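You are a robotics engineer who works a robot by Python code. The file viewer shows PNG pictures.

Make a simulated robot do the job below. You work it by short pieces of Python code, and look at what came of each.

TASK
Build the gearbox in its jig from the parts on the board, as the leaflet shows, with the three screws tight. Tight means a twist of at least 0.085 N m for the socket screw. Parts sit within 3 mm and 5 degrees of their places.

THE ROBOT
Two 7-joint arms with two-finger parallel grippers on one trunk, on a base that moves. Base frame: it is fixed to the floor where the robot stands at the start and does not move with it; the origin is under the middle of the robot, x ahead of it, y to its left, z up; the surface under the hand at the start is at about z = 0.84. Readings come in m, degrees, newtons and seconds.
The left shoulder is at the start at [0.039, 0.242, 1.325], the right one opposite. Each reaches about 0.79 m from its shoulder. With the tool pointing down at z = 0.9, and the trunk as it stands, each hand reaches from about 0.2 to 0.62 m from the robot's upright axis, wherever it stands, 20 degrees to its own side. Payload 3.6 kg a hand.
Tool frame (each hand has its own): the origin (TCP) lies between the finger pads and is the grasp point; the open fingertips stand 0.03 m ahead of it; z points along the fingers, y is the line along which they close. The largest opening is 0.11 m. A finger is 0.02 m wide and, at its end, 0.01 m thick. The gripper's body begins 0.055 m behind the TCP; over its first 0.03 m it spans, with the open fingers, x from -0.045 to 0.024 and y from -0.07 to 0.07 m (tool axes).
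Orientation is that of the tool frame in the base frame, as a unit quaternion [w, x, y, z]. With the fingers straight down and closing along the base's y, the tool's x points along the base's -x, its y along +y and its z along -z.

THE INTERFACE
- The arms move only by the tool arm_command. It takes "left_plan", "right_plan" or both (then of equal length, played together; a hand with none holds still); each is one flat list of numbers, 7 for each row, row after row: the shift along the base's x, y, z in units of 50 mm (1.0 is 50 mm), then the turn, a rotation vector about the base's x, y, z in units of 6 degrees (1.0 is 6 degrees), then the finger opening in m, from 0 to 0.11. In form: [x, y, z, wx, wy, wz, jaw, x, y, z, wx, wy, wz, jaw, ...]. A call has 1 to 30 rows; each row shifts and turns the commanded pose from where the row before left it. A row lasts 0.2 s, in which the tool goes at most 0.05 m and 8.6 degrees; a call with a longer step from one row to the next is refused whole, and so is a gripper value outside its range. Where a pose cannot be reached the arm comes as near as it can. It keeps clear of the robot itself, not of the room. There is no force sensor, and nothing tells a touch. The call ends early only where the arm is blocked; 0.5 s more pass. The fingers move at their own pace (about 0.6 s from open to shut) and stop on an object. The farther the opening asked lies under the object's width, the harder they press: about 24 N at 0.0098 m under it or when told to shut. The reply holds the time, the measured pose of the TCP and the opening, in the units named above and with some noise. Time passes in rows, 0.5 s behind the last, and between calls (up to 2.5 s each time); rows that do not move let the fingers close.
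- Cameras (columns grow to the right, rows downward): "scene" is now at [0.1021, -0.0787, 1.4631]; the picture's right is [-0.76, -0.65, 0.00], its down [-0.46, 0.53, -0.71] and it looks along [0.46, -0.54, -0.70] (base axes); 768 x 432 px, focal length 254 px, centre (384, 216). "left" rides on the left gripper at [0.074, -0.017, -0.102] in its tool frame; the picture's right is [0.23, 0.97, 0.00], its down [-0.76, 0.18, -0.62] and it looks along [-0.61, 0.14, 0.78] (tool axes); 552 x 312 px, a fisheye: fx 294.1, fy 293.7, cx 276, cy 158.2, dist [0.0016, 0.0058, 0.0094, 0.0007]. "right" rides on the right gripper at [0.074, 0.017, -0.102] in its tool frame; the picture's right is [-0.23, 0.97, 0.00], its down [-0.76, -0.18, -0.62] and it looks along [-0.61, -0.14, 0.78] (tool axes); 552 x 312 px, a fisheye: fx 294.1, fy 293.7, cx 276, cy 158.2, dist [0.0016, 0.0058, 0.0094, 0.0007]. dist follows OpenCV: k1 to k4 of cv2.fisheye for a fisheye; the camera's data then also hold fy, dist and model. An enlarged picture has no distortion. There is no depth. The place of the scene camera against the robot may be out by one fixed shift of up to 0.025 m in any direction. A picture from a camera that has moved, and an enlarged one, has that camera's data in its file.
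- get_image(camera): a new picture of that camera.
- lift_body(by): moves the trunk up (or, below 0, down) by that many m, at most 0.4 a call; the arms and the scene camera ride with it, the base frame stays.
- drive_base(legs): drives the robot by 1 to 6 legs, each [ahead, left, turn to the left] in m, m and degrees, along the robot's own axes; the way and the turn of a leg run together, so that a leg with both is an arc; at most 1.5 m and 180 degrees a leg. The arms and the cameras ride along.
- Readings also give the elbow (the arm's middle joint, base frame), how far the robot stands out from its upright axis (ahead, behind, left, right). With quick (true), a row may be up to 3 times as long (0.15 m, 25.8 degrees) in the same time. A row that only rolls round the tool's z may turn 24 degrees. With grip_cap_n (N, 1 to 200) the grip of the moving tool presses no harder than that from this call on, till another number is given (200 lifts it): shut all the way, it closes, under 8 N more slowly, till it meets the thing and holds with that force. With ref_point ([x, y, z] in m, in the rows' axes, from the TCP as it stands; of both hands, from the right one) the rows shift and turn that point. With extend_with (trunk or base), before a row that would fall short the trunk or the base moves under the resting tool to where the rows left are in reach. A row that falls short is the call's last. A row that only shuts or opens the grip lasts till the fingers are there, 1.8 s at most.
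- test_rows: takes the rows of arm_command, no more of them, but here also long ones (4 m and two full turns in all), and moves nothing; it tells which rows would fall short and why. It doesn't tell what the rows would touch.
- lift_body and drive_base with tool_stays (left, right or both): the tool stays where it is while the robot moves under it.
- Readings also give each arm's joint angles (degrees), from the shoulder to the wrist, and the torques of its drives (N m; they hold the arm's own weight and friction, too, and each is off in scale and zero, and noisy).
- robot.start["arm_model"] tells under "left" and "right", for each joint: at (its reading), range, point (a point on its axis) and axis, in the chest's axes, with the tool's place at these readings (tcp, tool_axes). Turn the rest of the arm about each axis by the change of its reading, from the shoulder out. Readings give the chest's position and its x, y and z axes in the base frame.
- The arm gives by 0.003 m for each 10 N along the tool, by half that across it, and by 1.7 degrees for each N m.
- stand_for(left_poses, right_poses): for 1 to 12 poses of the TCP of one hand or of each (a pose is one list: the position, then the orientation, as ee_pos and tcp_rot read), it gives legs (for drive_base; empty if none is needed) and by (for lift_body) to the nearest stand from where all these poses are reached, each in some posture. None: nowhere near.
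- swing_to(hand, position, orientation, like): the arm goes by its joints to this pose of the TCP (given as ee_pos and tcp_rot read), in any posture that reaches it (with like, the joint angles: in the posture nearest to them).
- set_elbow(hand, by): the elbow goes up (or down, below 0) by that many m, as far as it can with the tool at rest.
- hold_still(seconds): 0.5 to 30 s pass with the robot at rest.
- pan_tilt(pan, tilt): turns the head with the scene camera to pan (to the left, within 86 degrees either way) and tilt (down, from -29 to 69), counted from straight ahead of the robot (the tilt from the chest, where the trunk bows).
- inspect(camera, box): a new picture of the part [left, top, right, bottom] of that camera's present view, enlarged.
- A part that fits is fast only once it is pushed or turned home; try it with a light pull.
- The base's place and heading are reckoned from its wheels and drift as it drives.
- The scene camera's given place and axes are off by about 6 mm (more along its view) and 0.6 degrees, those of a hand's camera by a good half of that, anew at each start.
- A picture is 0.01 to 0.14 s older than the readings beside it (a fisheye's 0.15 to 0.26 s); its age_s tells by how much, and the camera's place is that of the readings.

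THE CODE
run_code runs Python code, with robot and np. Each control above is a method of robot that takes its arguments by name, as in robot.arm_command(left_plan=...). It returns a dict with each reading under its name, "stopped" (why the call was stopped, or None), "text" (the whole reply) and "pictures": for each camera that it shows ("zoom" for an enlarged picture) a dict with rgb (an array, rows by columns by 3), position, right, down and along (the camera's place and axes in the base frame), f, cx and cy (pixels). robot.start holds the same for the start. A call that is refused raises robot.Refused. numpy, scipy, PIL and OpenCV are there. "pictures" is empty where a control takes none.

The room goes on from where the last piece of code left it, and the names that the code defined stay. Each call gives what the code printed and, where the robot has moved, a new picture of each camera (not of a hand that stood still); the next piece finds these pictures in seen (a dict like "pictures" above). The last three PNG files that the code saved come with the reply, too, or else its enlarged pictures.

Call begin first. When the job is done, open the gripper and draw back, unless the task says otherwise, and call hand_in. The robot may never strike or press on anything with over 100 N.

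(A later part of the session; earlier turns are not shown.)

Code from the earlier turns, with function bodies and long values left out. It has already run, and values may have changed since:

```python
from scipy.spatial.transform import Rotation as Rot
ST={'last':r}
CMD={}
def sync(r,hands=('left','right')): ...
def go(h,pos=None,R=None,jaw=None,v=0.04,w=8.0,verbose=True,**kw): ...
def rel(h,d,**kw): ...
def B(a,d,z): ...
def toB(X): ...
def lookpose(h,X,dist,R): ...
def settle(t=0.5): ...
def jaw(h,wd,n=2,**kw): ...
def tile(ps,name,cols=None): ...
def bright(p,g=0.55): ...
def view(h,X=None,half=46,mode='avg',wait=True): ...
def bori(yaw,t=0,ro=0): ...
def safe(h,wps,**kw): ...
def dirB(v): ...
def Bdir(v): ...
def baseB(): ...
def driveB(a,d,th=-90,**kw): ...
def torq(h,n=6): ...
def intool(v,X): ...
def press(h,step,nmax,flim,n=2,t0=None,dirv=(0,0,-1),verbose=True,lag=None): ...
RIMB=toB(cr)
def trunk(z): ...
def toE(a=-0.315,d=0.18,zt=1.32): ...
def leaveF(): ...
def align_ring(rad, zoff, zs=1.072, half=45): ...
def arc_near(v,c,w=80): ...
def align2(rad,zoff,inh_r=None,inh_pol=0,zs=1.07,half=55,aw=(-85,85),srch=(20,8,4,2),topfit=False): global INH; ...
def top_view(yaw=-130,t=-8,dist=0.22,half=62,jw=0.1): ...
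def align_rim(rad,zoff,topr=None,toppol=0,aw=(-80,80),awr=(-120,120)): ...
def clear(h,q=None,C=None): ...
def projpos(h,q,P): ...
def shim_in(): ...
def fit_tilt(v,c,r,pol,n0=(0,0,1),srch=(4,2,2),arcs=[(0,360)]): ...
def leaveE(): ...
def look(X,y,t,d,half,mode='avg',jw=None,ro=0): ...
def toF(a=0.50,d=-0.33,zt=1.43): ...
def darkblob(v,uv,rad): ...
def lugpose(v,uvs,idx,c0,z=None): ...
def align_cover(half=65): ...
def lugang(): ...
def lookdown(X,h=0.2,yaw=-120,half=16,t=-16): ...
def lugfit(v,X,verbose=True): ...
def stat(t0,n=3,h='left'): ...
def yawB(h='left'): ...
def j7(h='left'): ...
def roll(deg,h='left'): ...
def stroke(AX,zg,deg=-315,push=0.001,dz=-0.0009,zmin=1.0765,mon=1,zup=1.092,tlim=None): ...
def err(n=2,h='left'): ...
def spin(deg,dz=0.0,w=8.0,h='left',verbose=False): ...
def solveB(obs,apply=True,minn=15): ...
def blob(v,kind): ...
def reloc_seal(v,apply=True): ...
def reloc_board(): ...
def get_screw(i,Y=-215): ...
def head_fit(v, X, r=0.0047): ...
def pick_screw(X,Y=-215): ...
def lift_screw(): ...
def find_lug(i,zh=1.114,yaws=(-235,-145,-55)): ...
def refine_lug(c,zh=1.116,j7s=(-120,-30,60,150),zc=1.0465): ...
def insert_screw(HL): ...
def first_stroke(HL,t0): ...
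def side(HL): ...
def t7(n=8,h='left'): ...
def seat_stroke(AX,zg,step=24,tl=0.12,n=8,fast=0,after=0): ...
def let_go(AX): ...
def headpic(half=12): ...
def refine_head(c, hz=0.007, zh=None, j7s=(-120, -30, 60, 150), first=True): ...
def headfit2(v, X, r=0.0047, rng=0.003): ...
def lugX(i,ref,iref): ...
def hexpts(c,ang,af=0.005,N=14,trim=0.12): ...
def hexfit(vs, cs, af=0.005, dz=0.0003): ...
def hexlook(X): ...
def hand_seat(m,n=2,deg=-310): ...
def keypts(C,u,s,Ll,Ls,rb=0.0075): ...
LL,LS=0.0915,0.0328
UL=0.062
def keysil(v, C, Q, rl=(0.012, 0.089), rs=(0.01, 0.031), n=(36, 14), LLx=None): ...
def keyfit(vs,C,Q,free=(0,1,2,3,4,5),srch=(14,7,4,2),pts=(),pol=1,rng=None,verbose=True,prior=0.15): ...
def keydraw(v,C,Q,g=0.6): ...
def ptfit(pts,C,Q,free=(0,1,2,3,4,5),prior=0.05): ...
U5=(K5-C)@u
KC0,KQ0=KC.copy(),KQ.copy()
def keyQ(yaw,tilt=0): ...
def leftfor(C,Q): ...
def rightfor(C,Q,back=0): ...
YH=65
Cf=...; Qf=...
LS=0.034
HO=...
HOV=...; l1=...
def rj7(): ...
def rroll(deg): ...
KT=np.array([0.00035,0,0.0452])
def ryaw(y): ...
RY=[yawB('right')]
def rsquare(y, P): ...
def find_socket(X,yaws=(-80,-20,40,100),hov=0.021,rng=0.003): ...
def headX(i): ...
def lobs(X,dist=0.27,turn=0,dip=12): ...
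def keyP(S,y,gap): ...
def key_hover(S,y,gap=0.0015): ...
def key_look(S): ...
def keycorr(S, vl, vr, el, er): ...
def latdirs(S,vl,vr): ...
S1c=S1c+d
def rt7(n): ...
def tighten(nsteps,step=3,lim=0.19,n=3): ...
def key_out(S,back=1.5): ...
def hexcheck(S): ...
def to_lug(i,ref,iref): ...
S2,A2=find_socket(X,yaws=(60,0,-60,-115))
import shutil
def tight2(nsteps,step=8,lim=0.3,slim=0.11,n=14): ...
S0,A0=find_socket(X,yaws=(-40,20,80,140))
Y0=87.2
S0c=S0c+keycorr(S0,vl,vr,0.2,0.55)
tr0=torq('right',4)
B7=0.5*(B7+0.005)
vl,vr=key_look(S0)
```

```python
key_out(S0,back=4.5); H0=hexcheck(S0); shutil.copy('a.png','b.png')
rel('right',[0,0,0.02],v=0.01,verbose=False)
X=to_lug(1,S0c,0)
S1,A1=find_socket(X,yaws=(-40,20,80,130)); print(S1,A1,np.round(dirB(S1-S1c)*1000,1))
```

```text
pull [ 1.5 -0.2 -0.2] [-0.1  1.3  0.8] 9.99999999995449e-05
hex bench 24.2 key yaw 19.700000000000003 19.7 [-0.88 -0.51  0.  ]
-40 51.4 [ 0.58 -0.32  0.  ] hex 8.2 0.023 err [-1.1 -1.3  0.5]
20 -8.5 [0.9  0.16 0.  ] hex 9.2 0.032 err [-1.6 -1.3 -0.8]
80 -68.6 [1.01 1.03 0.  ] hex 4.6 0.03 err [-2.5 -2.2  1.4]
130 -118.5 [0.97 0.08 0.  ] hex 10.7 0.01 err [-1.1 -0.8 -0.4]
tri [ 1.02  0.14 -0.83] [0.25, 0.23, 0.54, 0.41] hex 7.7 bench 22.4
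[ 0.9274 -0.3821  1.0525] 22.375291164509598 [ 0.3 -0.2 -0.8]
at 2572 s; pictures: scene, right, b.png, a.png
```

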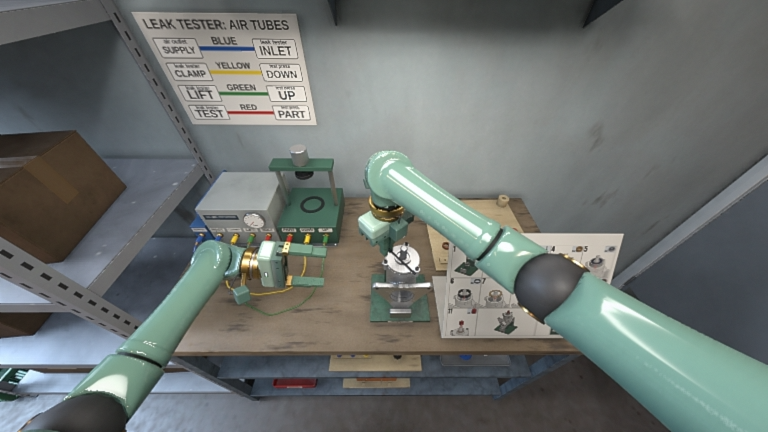

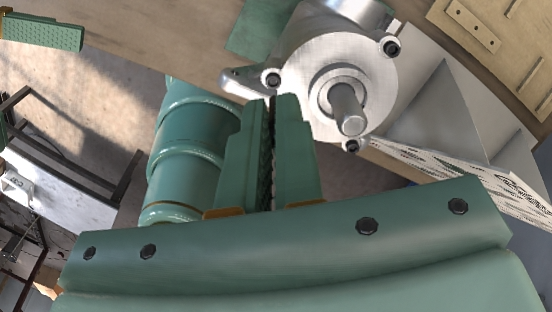

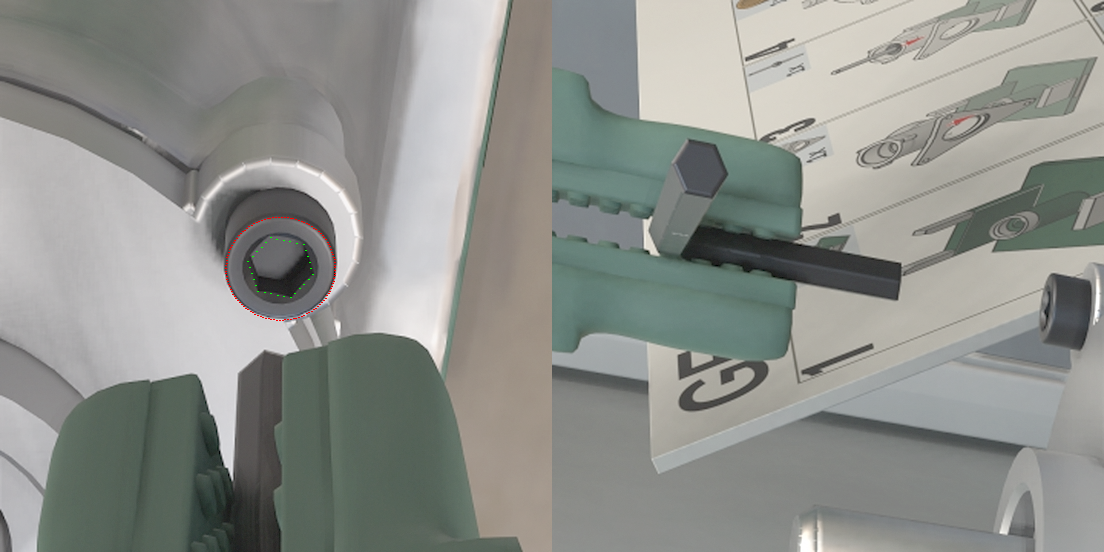

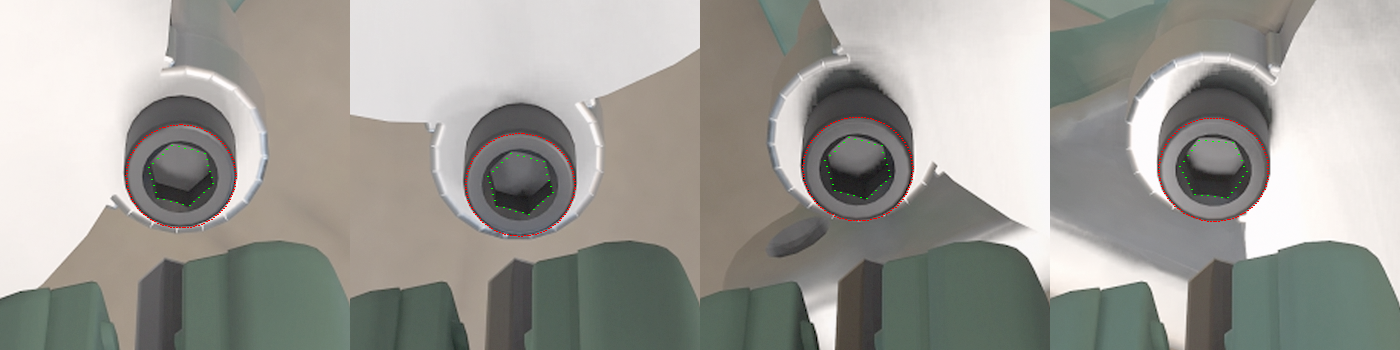

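```python
S1[2]=1.0533; Y1=81.5
key_hover(S1,Y1,0.0008); vl,vr=key_look(S1)
```

```text
right t=2575.1 pos=[ 0.9269 -0.38    1.0983] err_mm=[-0.6  1.8 -1. ] rot_err=[-0.03 -0.16 -0.22] grip=0.0047 q=[53.3, -0.6, -56.2, 69.2, 87.0, -126.8, -73.4] stop=None
at 2576 s; pictures: scene, right, a.png
```

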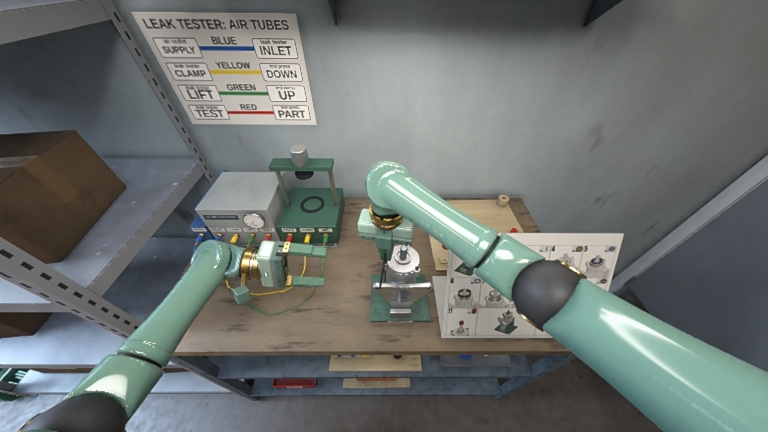

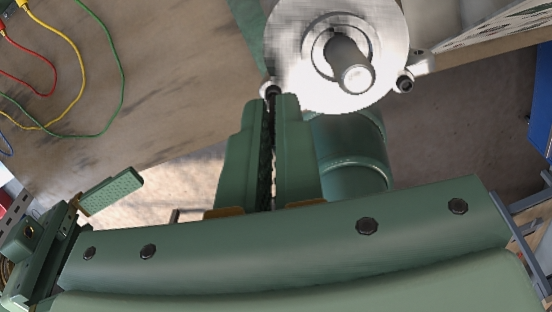

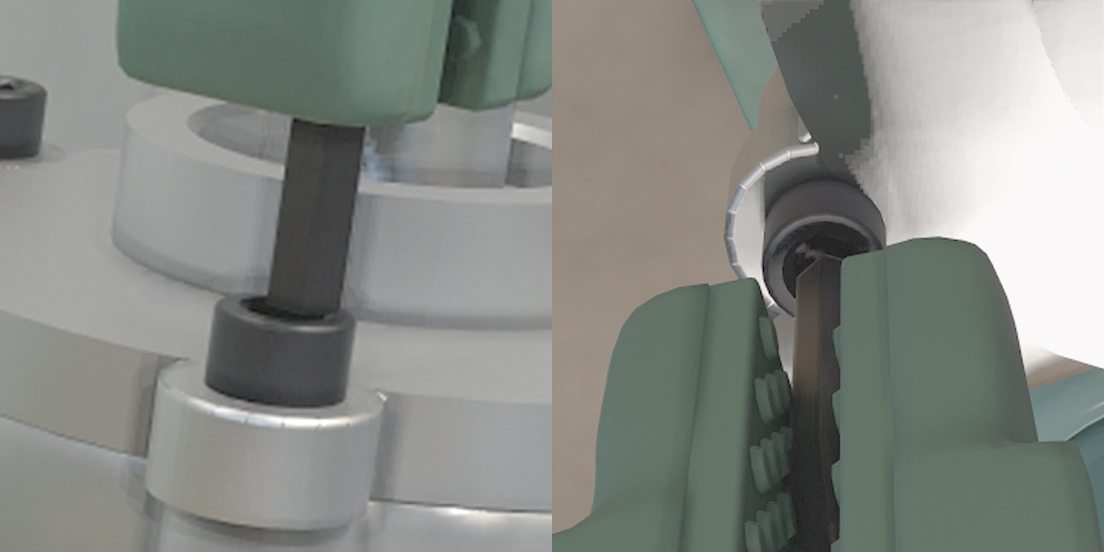

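```python
S1c=S1+keycorr(S1,vl,vr,1.25,0.0)
rel('right',[0,0,0.002],verbose=False); go('right',keyP(S1c,Y1,0.006),v=0.004,verbose=False); go('right',keyP(S1c,Y1,0.0016),v=0.003); vl,vr=key_look(S1)
```

```text
dirs [[-0.42 -0.91 -0.  ]
 [-0.93 -0.38  0.  ]] corr [-0.69  1.7   0.  ]
right t=2577.9 pos=[ 0.9253 -0.3821  1.0996] err_mm=[-1.1  1.2 -0.5] rot_err=[-0.   -0.   -0.06] grip=0.0047 q=[53.7, -0.8, -56.0, 68.4, 86.9, -126.6, -74.1] stop=None
at 2579 s; pictures: scene, a.png
```

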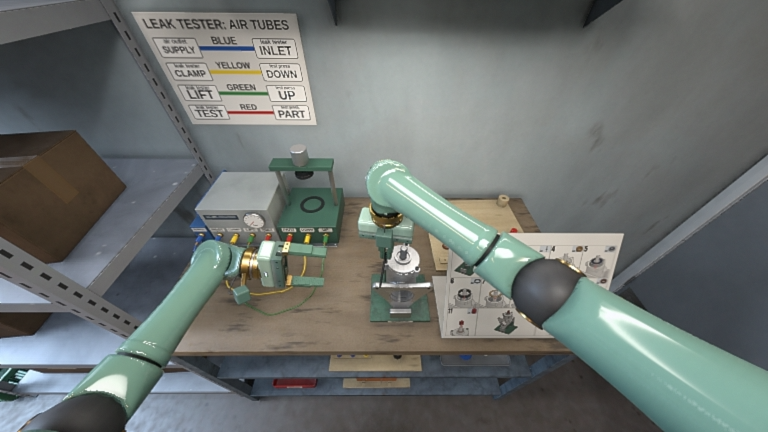

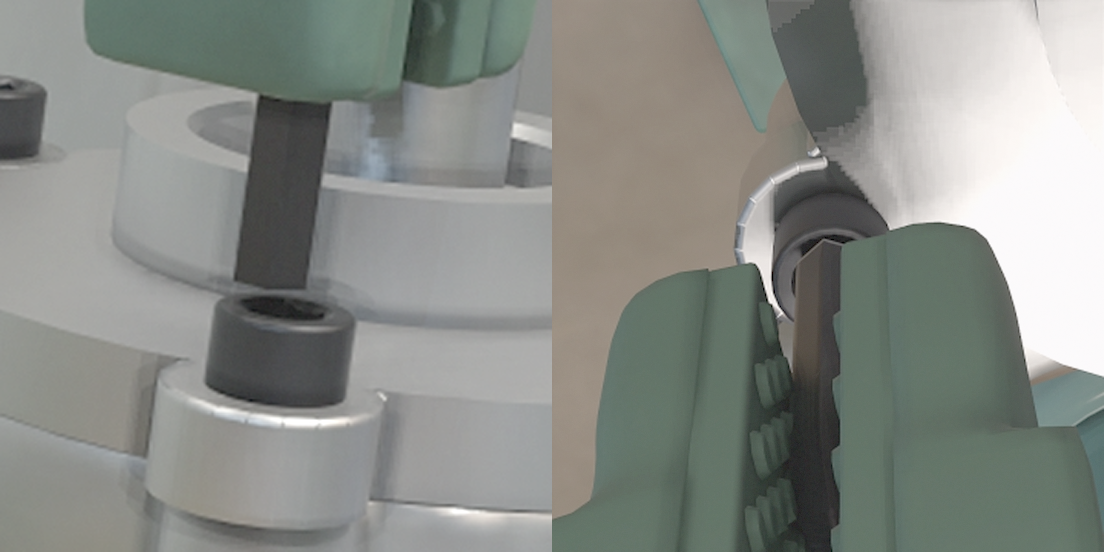

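```python
S1c=S1c+keycorr(S1,vl,vr,-0.95,-0.5)
rel('right',[0,0,0.002],verbose=False); go('right',keyP(S1c,Y1,0.006),v=0.004,verbose=False); go('right',keyP(S1c,Y1,0.0016),v=0.003); vl,vr=key_look(S1)
```

```text
dirs [[-0.42 -0.91 -0.  ]
 [-0.93 -0.38  0.  ]] corr [-0.14 -0.98  0.  ]
right t=2580.8 pos=[ 0.9248 -0.3808  1.0995] err_mm=[-1.7  1.5 -0.6] rot_err=[ 0.06 -0.1  -0.22] grip=0.0047 q=[53.6, -0.7, -56.2, 68.8, 87.0, -126.7, -73.8] stop=None
at 2582 s; pictures: scene, a.png
```

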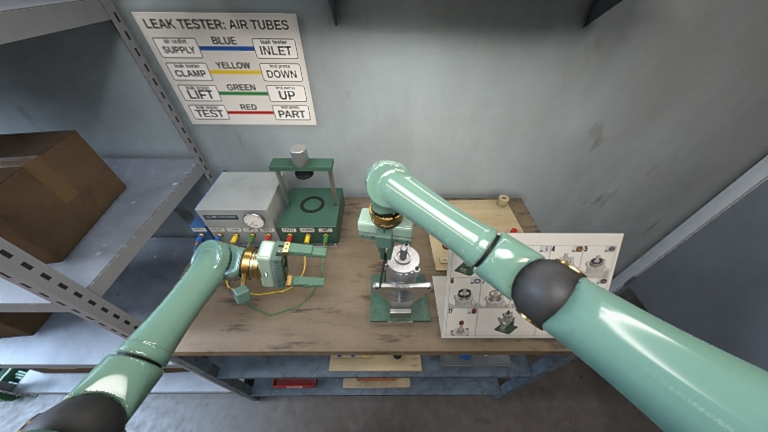

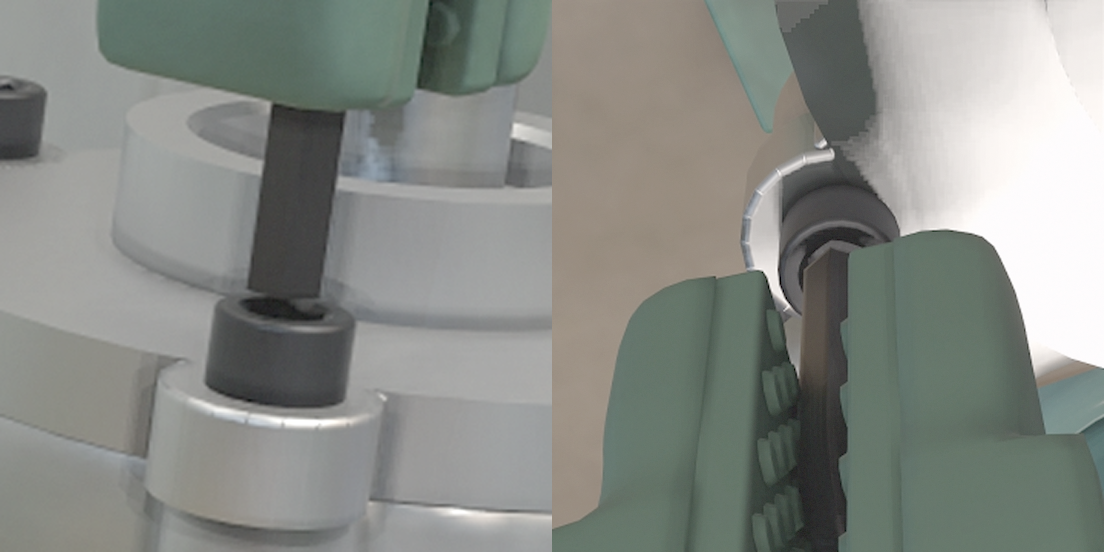

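```python
S1c=S1c+keycorr(S1,vl,vr,-0.1,-0.5)
rel('right',[0,0,0.002],verbose=False); go('right',keyP(S1c,Y1,0.006),v=0.004,verbose=False); go('right',keyP(S1c,Y1,0.0016),v=0.003)
tr0=torq('right',4); press('right',0.001,8,4.5,t0=tr0); vl,vr=key_look(S1)
```

```text
dirs [[-0.42 -0.91 -0.  ]
 [-0.92 -0.38  0.  ]] corr [-0.61  0.17  0.  ]
right t=2583.8 pos=[ 0.9245 -0.3797  1.0994] err_mm=[-1.4  2.6 -0.7] rot_err=[ 0.06 -0.1  -0.22] grip=0.0047 q=[53.5, -0.4, -56.2, 69.0, 87.2, -126.8, -73.7] stop=None
1.0991 err [-0.8 -2.2  0.5] F [-1.  -2.   1.5]
1.0981 err [-1.9 -2.1  0.1] F [-0.8 -2.1  1.9]
1.0971 err [-1.9 -1.8  0.9] F [ 1.7 -1.4  2.1]
1.0961 err [-1.3 -1.3 -0. ] F [ 1.8 -1.   3.7]
1.0951 err [-1.1 -1.1 -0.4] F [ 3.3  1.2 -0.8]
1.0941 err [-1.  -1.2  0.4] F [ 2.9 -0.1  2.4]
1.0931 err [-1.  -1.1  1.4] F [ 0.9 -2.8  4.3]
1.0921 err [-1.  -1.1  2.4] F [ 0.9 -2.4  6.1]
at 2599 s; pictures: scene, right, a.png
```

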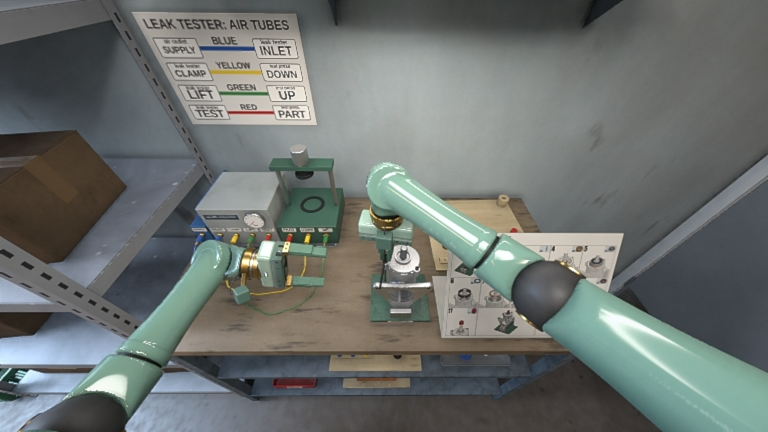

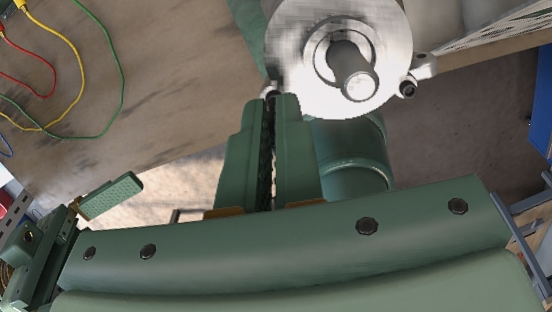

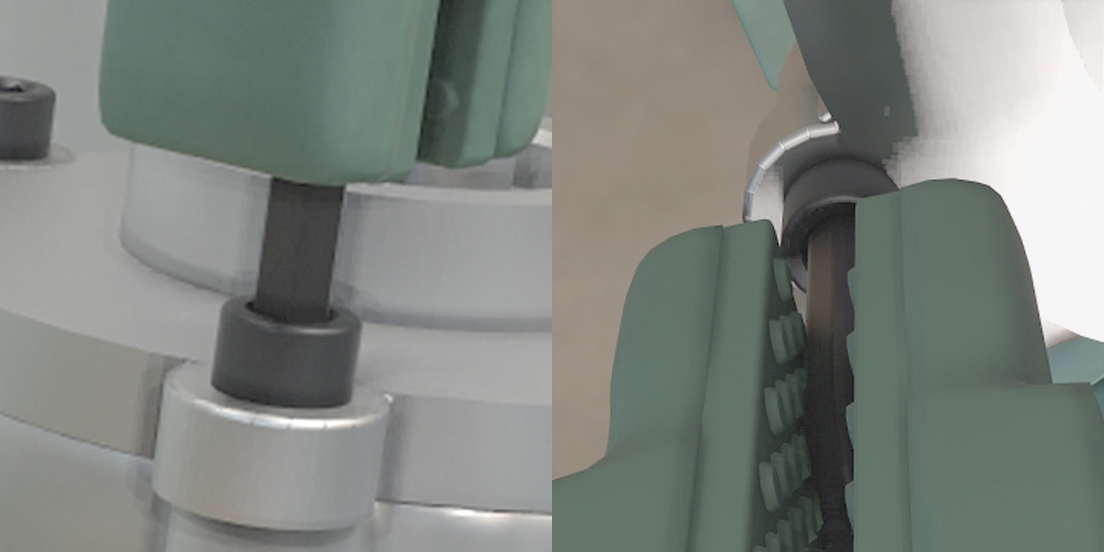

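```python
rel('right',[0,0,0.001],verbose=False); B7=rt7(16).mean(); print(B7,tr0[6]); B7=0.5*(B7+0.005)
tight2(8,step=7,slim=0.105,n=18); vl,vr=key_look(S1)
```

```text
0.005000000000000001 -0.0025000000000000005
yaw 74.5 [0.02 0.12 0.06 0.02 0.02] static 0.025 lag 0.30 grip 0.0047 z 1.0944
yaw 67.5 [0.14 0.14 0.05 0.06 0.04] static 0.051 lag 0.43 grip 0.0047 z 1.0944
yaw 60.5 [0.16 0.1  0.05 0.12 0.08] static 0.060 lag 0.10 grip 0.0047 z 1.0944
yaw 53.5 [0.2  0.12 0.1  0.06 0.14] static 0.071 lag 0.09 grip 0.0047 z 1.0944
yaw 46.5 [0.22 0.14 0.14 0.12 0.04] static 0.068 lag 0.13 grip 0.0047 z 1.0944
yaw 39.5 [0.2  0.12 0.18 0.1  0.12] static 0.088 lag 0.27 grip 0.0047 z 1.0944
yaw 32.5 [0.28 0.18 0.14 0.18 0.14] static 0.107 lag 0.14 grip 0.0046 z 1.0939
at 2673 s; pictures: scene, right, a.png
```

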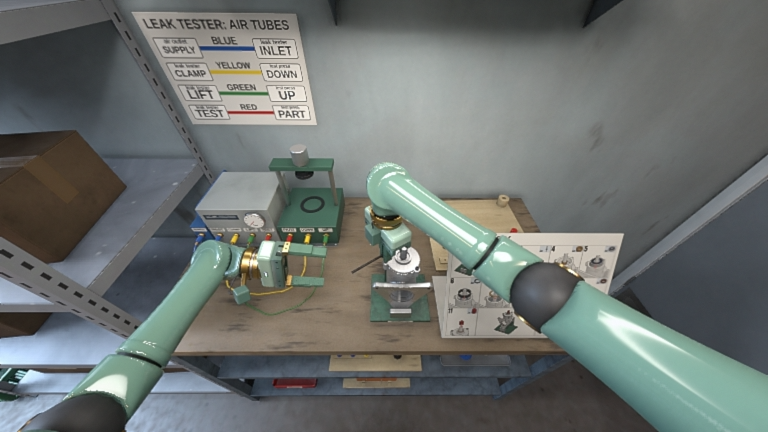

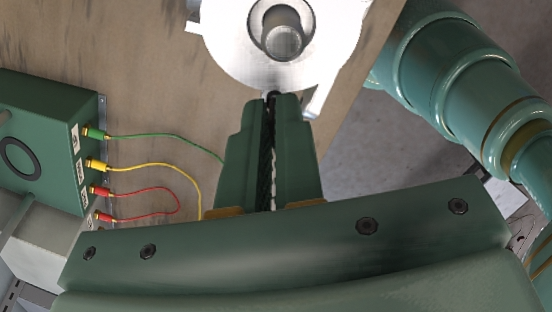

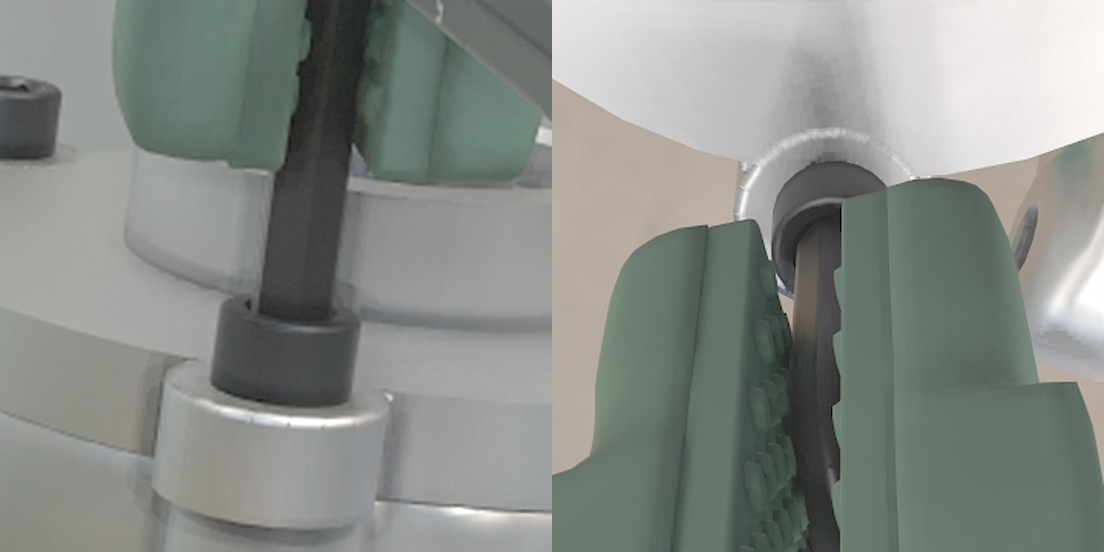

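```python
tight2(1,step=5,n=24)
key_out(S1,back=4.5); H1=hexcheck(S1); YH1=RY[0]; shutil.copy('a.png','b.png')
def revisit(S,y):
    rel('right',[0,0,0.02],v=0.01,verbose=False); P=CMD['right'][0]
    safe('right',[(np.r_[P[:2],1.16],None),(np.r_[S[:2],1.16],None)],v=0.015,verbose=False); ryaw(y)
    go('right',np.r_[S[:2],1.125],v=0.01,verbose=False); go('right',np.r_[S[:2],S[2]+KT[2]+0.021],v=0.003,verbose=False); return hexcheck(S)
revisit(S0,19.7); revisit(S2,-126.8)
```

```text
yaw 27.5 [0.24 0.24 0.16 0.16 0.16] static 0.086 lag 0.17 grip 0.0047 z 1.0939
pull [-1.4  3.6  1.2] [-0.6  0.3  0.2] -0.000700000000000589
hex bench 38.4 key yaw 32.0 32.0 [0.52 0.55 0.  ]
hex bench 28.2 key yaw 19.7 19.7 [-1.17 -0.42  0.  ]
hex bench 58.4 key yaw -126.8 53.2 [0.52 1.12 0.  ]
at 2706 s; pictures: scene, right, b.png, a.png
```

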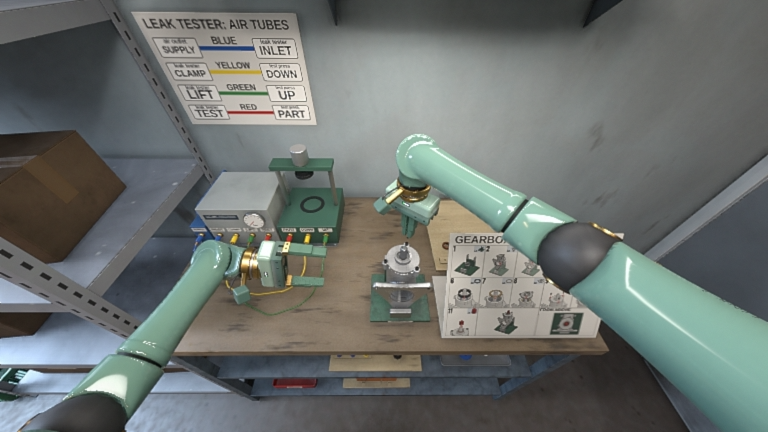

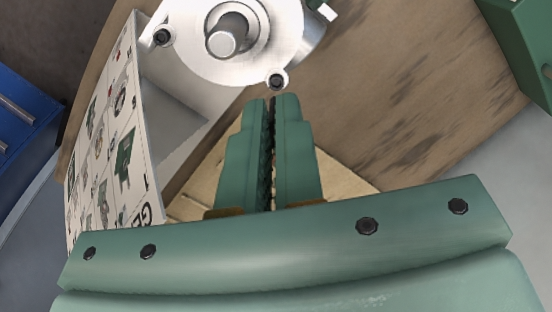

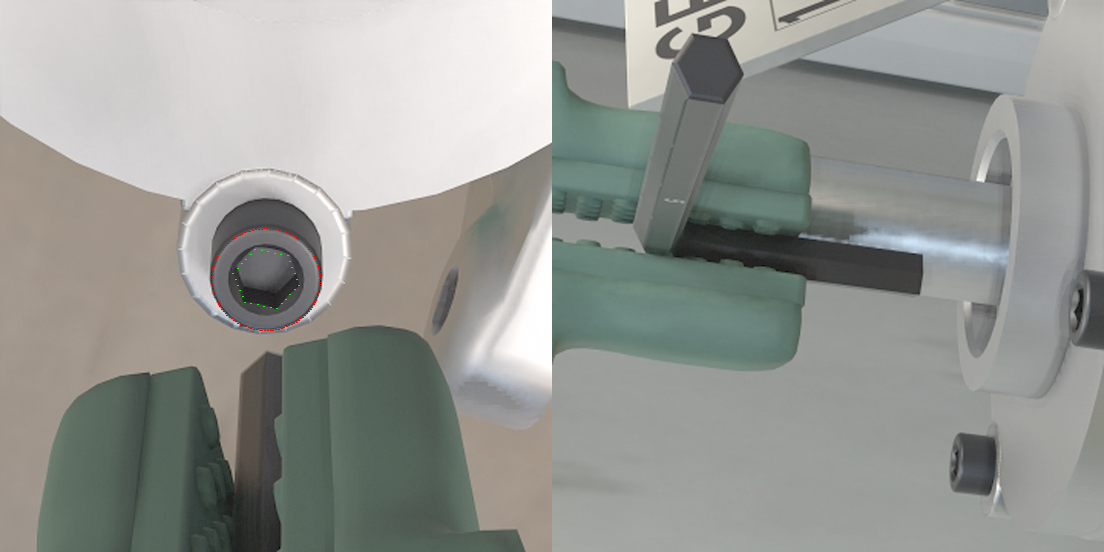

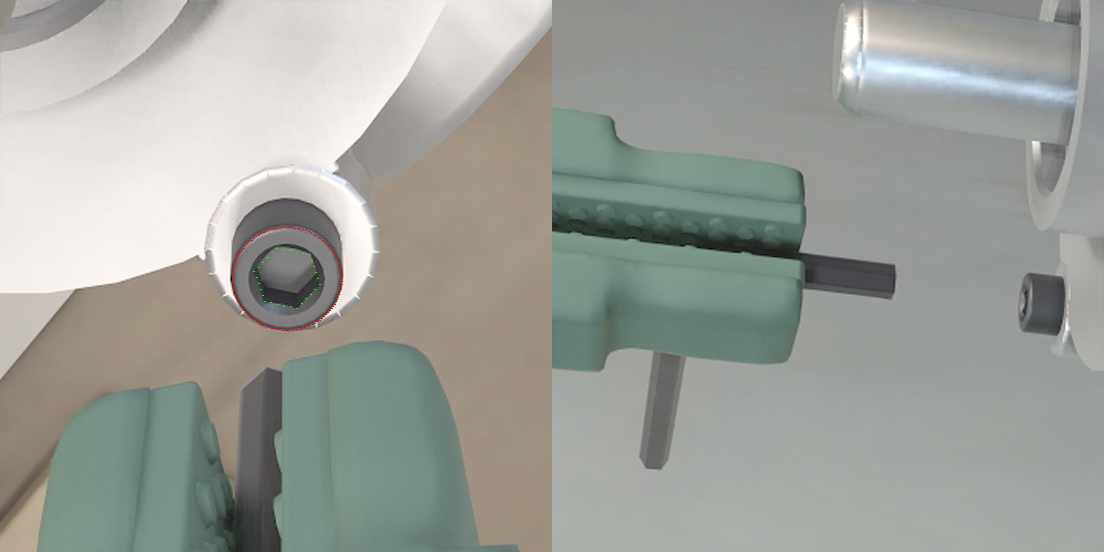

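```python
PL,RL_=HO['left']; PR,RR_=HO['right']
back=PL+RL_.apply([0,0,-0.06])
r=safe('left',[(back+Bdir([0.04,0,0]),RL_)],v=0.015,jaw=0.028)
P=CMD['right'][0]; safe('right',[(np.r_[P[:2],1.17],None)],v=0.015,verbose=False); ryaw(YH)
r=safe('right',[(np.r_[PR[:2],1.17],RR_),(PR+[0,0,0.008],RR_)],v=0.015,verbose=False); go('right',PR,v=0.003)
go('left',back,v=0.01)
l2=view('left',Cf+Qf[:,0]*0.03+Qf[:,1]*0.012,70,mode='cmd')
tile([bright(l1,0.6),bright(l2,0.6)],'a.png')
```

```text
left t=2708.3 pos=[ 1.213  -0.3421  1.1297] err_mm=[ 0.8 -0.7 -0.3] rot_err=[0.13 0.1  0.33] grip=0.0276 q=[4.3, 38.6, -5.3, 81.0, 163.5, -107.0, 27.1] stop=None
right t=2716.6 pos=[ 1.0523 -0.3615  1.1411] err_mm=[ 0.5  2.7 -0.3] rot_err=[-0.2  -0.2   0.06] grip=0.0047 q=[59.4, -15.8, -62.8, 61.9, 91.3, -127.8, -45.2] stop=None
left t=2717.8 pos=[ 1.1739 -0.3306  1.1297] err_mm=[ 0.4  0.7 -0.3] rot_err=[-0.05  0.06  0.27] grip=0.0276 q=[3.6, 35.0, -6.5, 86.0, 157.1, -101.0, 26.8] stop=None
at 2718 s; pictures: scene, right, left, a.png
```

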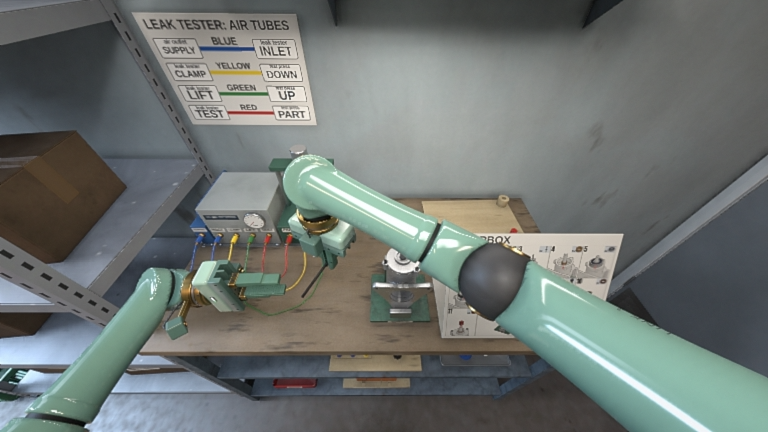

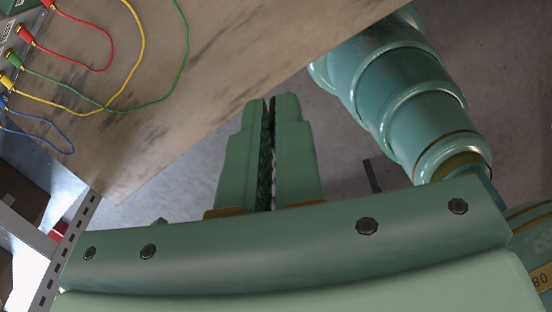

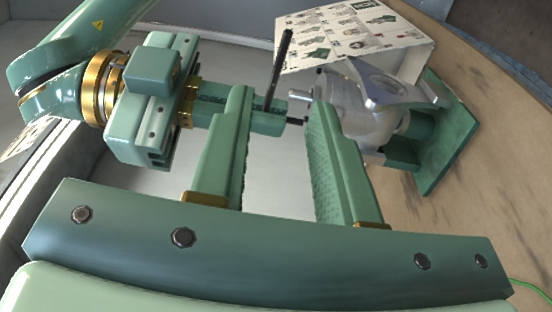

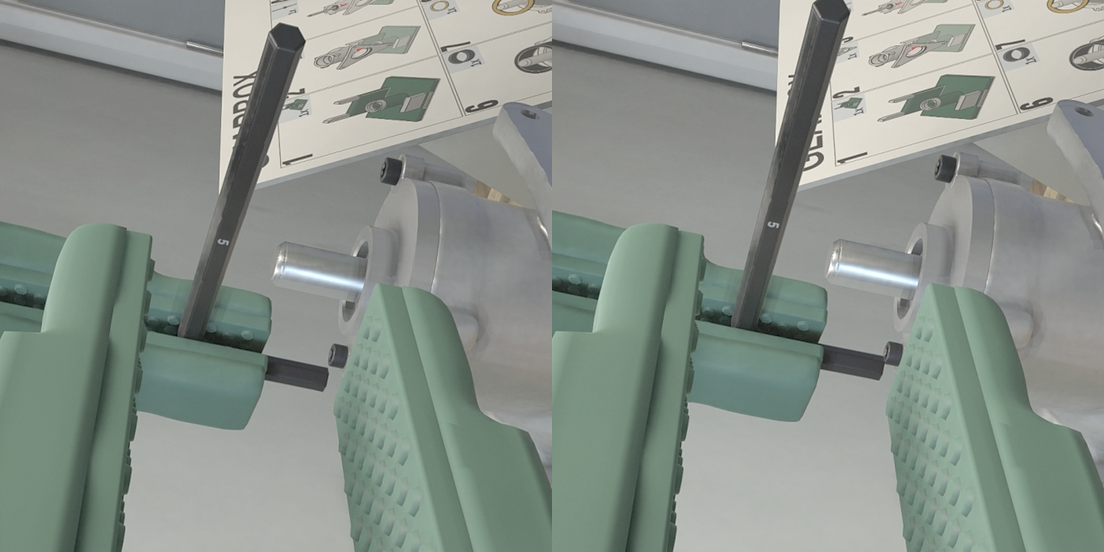

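```python
k5_=(U5,0,-0.0025)
Ca,Qa=ptfit([(l1,(LL,0,0),(286,39)),(l1,k5_,(223,242)),(l1,(0,LS,0),(326,378))],Cf,Qf,prior=0.6)
Cb_,Qb=ptfit([(l2,(LL,0,0),(278,11)),(l2,k5_,(221,225)),(l2,(0,LS,0),(330,367))],Ca,Qa,prior=0.6)
Dq=Rot.from_matrix(Qb@Qa.T); PL2=Cb_+Dq.apply(PL-Ca); RL2=Dq*RL_
print(np.round(dirB(PL2-PL)*1000,1),np.round(dirB(Dq.as_rotvec(degrees=True)),2))
r=safe('left',[(PL2+RL2.apply([0,0,-0.04]),RL2),(PL2,RL2)],v=0.006)
l3=view('left',Cf+Qf[:,0]*0.05,70,mode='cmd')
tile([bright(HOV,0.6),bright(l3,0.6)],'a.png')
```

```text
moved [-1.21 -1.6   2.44  1.18 -0.11  0.95] res [ 0.6 -0.1 -1.5  0.2  1.   0.1]
moved [ 0.68  0.27  2.06  0.28 -1.56 -1.26] res [ 0.4 -0.  -0.8  0.2  0.3 -0. ]
[-3.2 -2.8  1.3] [1.29 0.26 1.54]
left t=2720.9 pos=[ 1.1141 -0.3155  1.1311] err_mm=[ 1.8  0.  -0.2] rot_err=[-0.13  0.18  0.24] grip=0.0276 q=[2.1, 28.8, -8.3, 93.6, 145.4, -91.0, 28.5] stop=None
at 2721 s; pictures: scene, left, a.png
```

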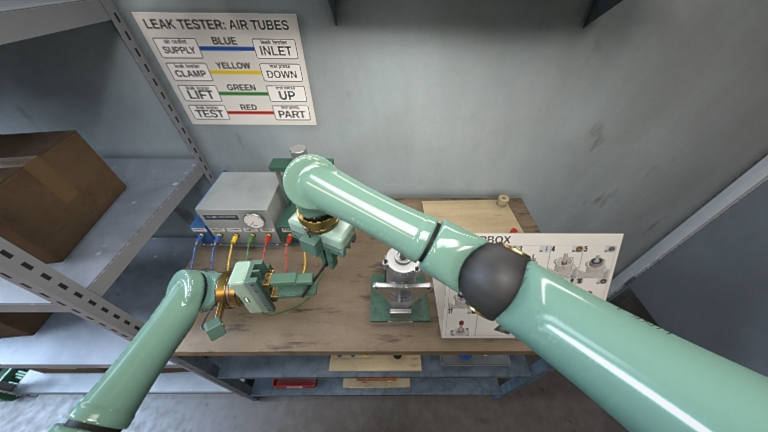

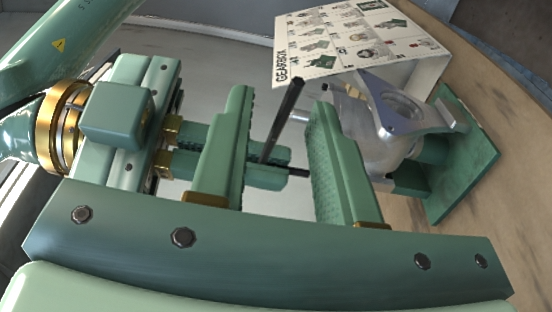

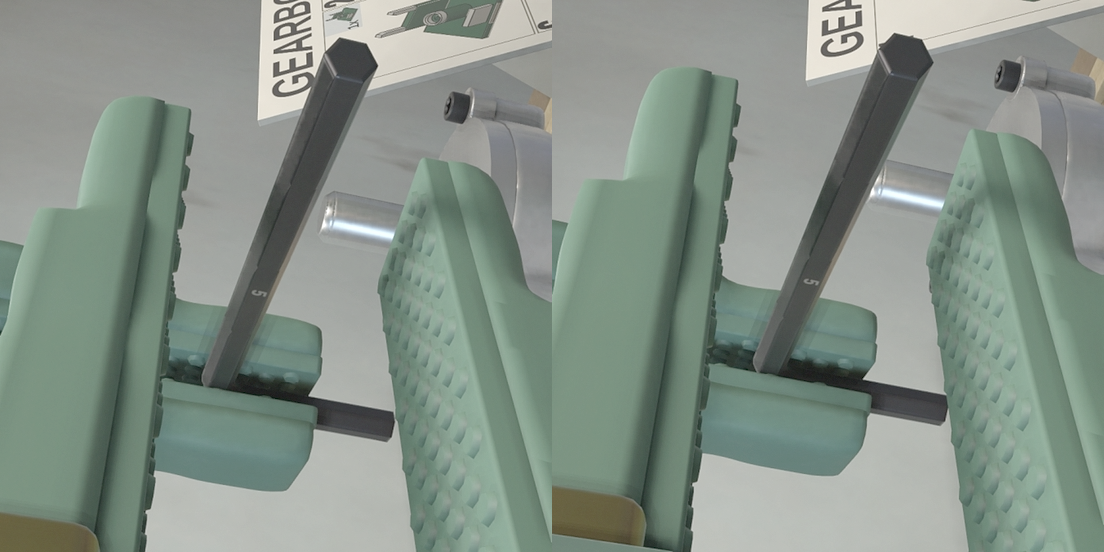

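```python
Ca2,Qa2=ptfit([(HOV,(LL,0,0),(351,59)),(HOV,k5_,(258,293)),(HOV,(0,LS,0),(392,426))],Ca,Qa,prior=0.6)
Cb2,Qb2=ptfit([(l3,(LL,0,0),(353,57)),(l3,k5_,(259,283)),(l3,(0,LS,0),(393,408))],Cb_,Qb,prior=0.6)
for v,c_,q_ in ((HOV,Ca2,Qa2),(l3,Cb2,Qb2)):
    print('grip point in tool',np.round(intool(v,c_+q_[:,0]*UL)*1000,1),'u',np.round(v['R'].T@q_[:,0],3),'s',np.round(v['R'].T@q_[:,1],3))
```

```text
moved [ 0.   -0.74  1.15  0.33 -0.64  0.06] res [ 0.1  0.  -0.2  0.   0.1  0. ]
moved [-0.6   0.39 -0.71  0.94 -0.05 -0.05] res [ 0.1  0.1 -0.3 -0.2  0.2  0.1]
grip point in tool [-0.8 -0.2 28.3] u [ 0.894  0.009 -0.447] s [0.001 1.    0.023]
grip point in tool [-2.5  0.8 26.4] u [ 0.89   0.007 -0.457] s [0.008 0.999 0.031]
at 2721 s; pictures: none, as the robot has not moved
```

```python
rel('left',CMD['left'][1].apply([0,0.0007,0]),verbose=False)
jaw('left',0.011,3); jaw('left',0.0,4,grip_cap_n=200); print('left grip',ST['last']['left_grip_width'])
if 0.003<ST['last']['left_grip_width']<0.007:
    jaw('right',0.028,3); rel('right',[0,0,0.06],v=0.008,verbose=False); print('left grip',ST['last']['left_grip_width'])
    Pn,Rn=CMD['left']; Cn=Pn+Rn.apply(KC0); Qn=Rn.as_matrix()@KQ0
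    h5=view('right',Cn+Qn[:,0]*0.012+Qn[:,1]*0.01,45)
    l4=view('left',Cn+Qn[:,0]*0.055,70,mode='cmd')
    tile([keydraw(h5,Cn,Qn),keydraw(l4,Cn,Qn)],'a.png')
```

```text
left grip 0.005
left grip 0.005
at 2728 s; pictures: scene, right, left, a.png
```

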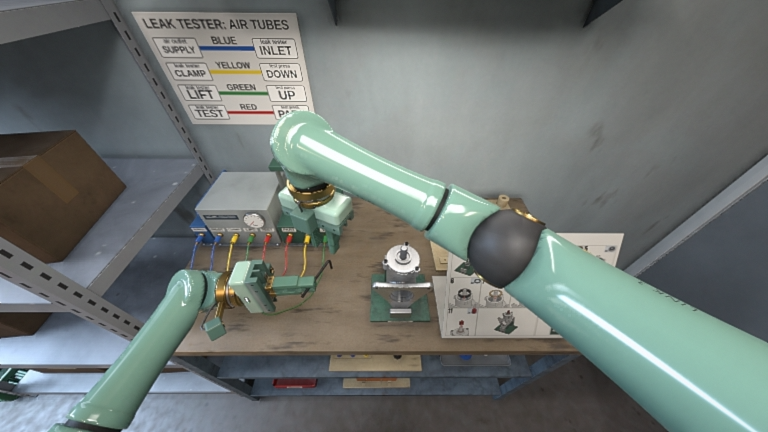

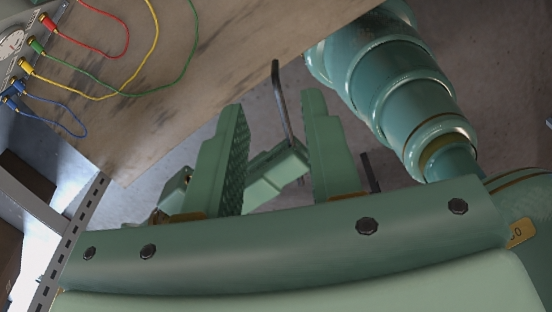

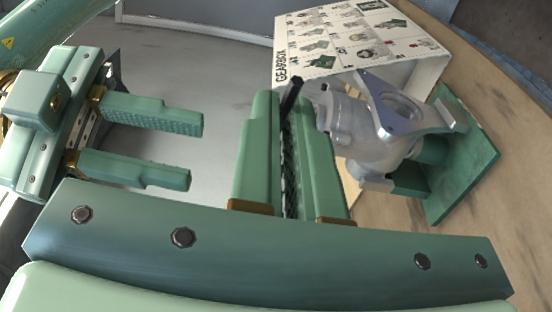

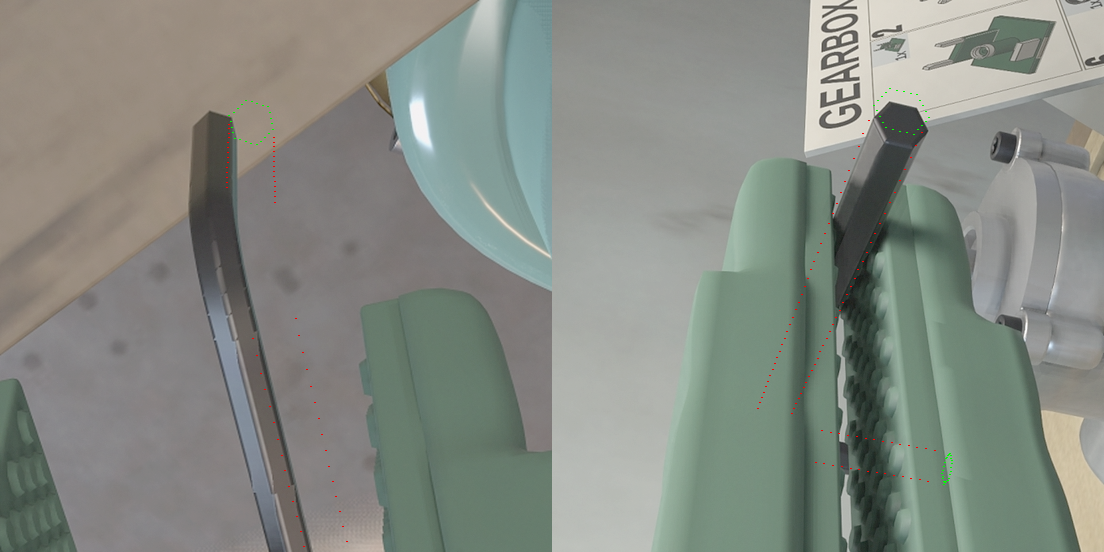

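```python
r=safe('right',[(CMD['right'][0]+[0,0,0.04],None),(B(0.58,0.08,1.25),None)],v=0.02,verbose=False); rroll(-45-yawB('right')); jaw('right',0.11,3); print(ST['last']['right_joint angles'])
Rt=bori(-115); midR=Rot.from_rotvec((Rt*CMD['left'][1].inv()).as_rotvec()*0.5)*CMD['left'][1]
r=safe('left',[(B(0.80,0.05,1.18),midR),(B(0.84,0.06,1.25),Rt)],v=0.02,w=6)
if r:
    ok=driveB(0.50,-0.33); sync(settle()); print(baseB())
    w_=lookpose('right',B(*RIMB)+[0,0,0.03],0.27,bori(-55,52,0))
    r=safe('right',[(B(0.50,0.08,1.23),bori(-55,25)),(B(0.48,0.05,1.19),bori(-55,50)),w_],v=0.02); print(clear('right'))
```

```text
[92.9, 13.0, -90.3, 94.3, 126.7, -109.4, 71.7]
left t=2737.1 pos=[ 1.1947 -0.3707  1.2517] err_mm=[ 1.5 -2.6  1.7] rot_err=[0.1  0.05 0.11] grip=0.005 q=[65.9, 52.9, -56.1, 115.7, 134.9, -138.5, 85.1] stop=None
[  0.5009  -0.326  -89.905 ]
right t=2742.1 pos=[ 0.8341 -0.2566  1.1418] err_mm=[ 1.2 -0.1 -0.6] rot_err=[-0.07  0.04  0.06] grip=0.1097 q=[58.0, 38.2, -94.6, 131.2, 27.8, -77.6, 92.9] stop=None
{'leaf': 0.096, 'il': 35, 'wall': 0.52, 'iw': 35, 'elbow': array([ 0.09, -0.08,  1.28]), 'shelf': 0.472}
at 2742 s; pictures: scene, right, left
```

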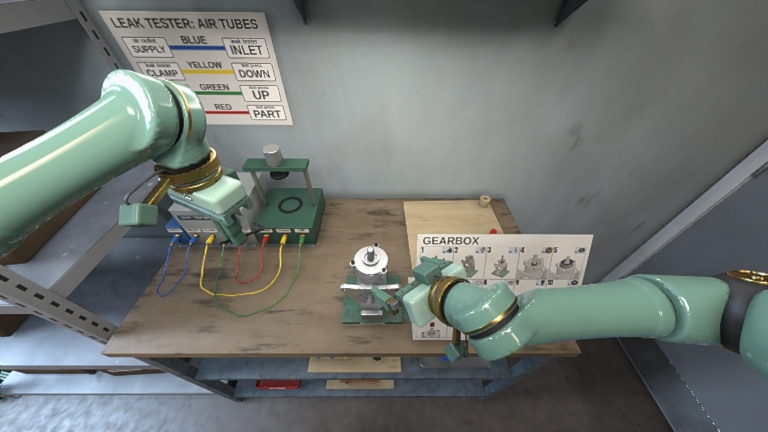

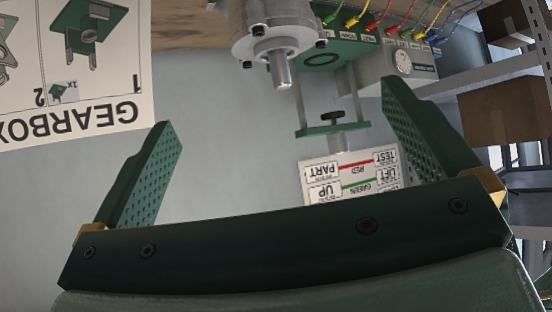

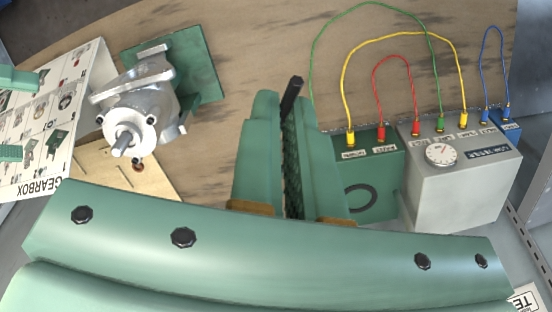

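```python
r=robot.set_elbow(hand='right',by=-0.17); ST['last']=r; print(r['right_joint angles'],np.round(toB(r['right_elbow']),2),r['stands out'],clear('right'))
if r['stands out'][3]<0.40:
    ok=leaveF() and toE(); print(ok, baseB(),ST['last']['left_joint angles'])
    if ok:
        v=reloc_board(); print(ST['last']['left_joint angles'],clear('left'),ST['last']['left_grip_width'])
```

```text
[0.5, 9.8, -33.0, 131.2, 31.9, -87.2, 29.0] [ 0.22 -0.28  1.12] [0.45, 0.314, 0.552, 0.349] {'leaf': 0.096, 'il': 35, 'wall': 0.52, 'iw': 35, 'elbow': array([ 0.22, -0.28,  1.12]), 'shelf': 0.477}
reloc n 578 shift mm [1.9 5.5] yaw 0.46 med px 0.7
base in bench [ -0.0982  -0.4636 -89.7667]
True [ -0.3183   0.1763 -89.8667] [42.2, 143.6, -51.1, 129.8, 145.8, -80.6, 16.6]
seal off [-0.8 -1.6  0. ]
[22.3, 111.3, -43.0, 107.1, 133.0, -94.0, 30.3] {'leaf': 0.171, 'il': 0, 'wall': 0.09, 'iw': 20, 'elbow': array([0.22, 0.21, 1.41]), 'shelf': 0.155} 0.005
at 2769 s; pictures: scene, right, left, 4400_zoom.png, 4410_zoom.png
```

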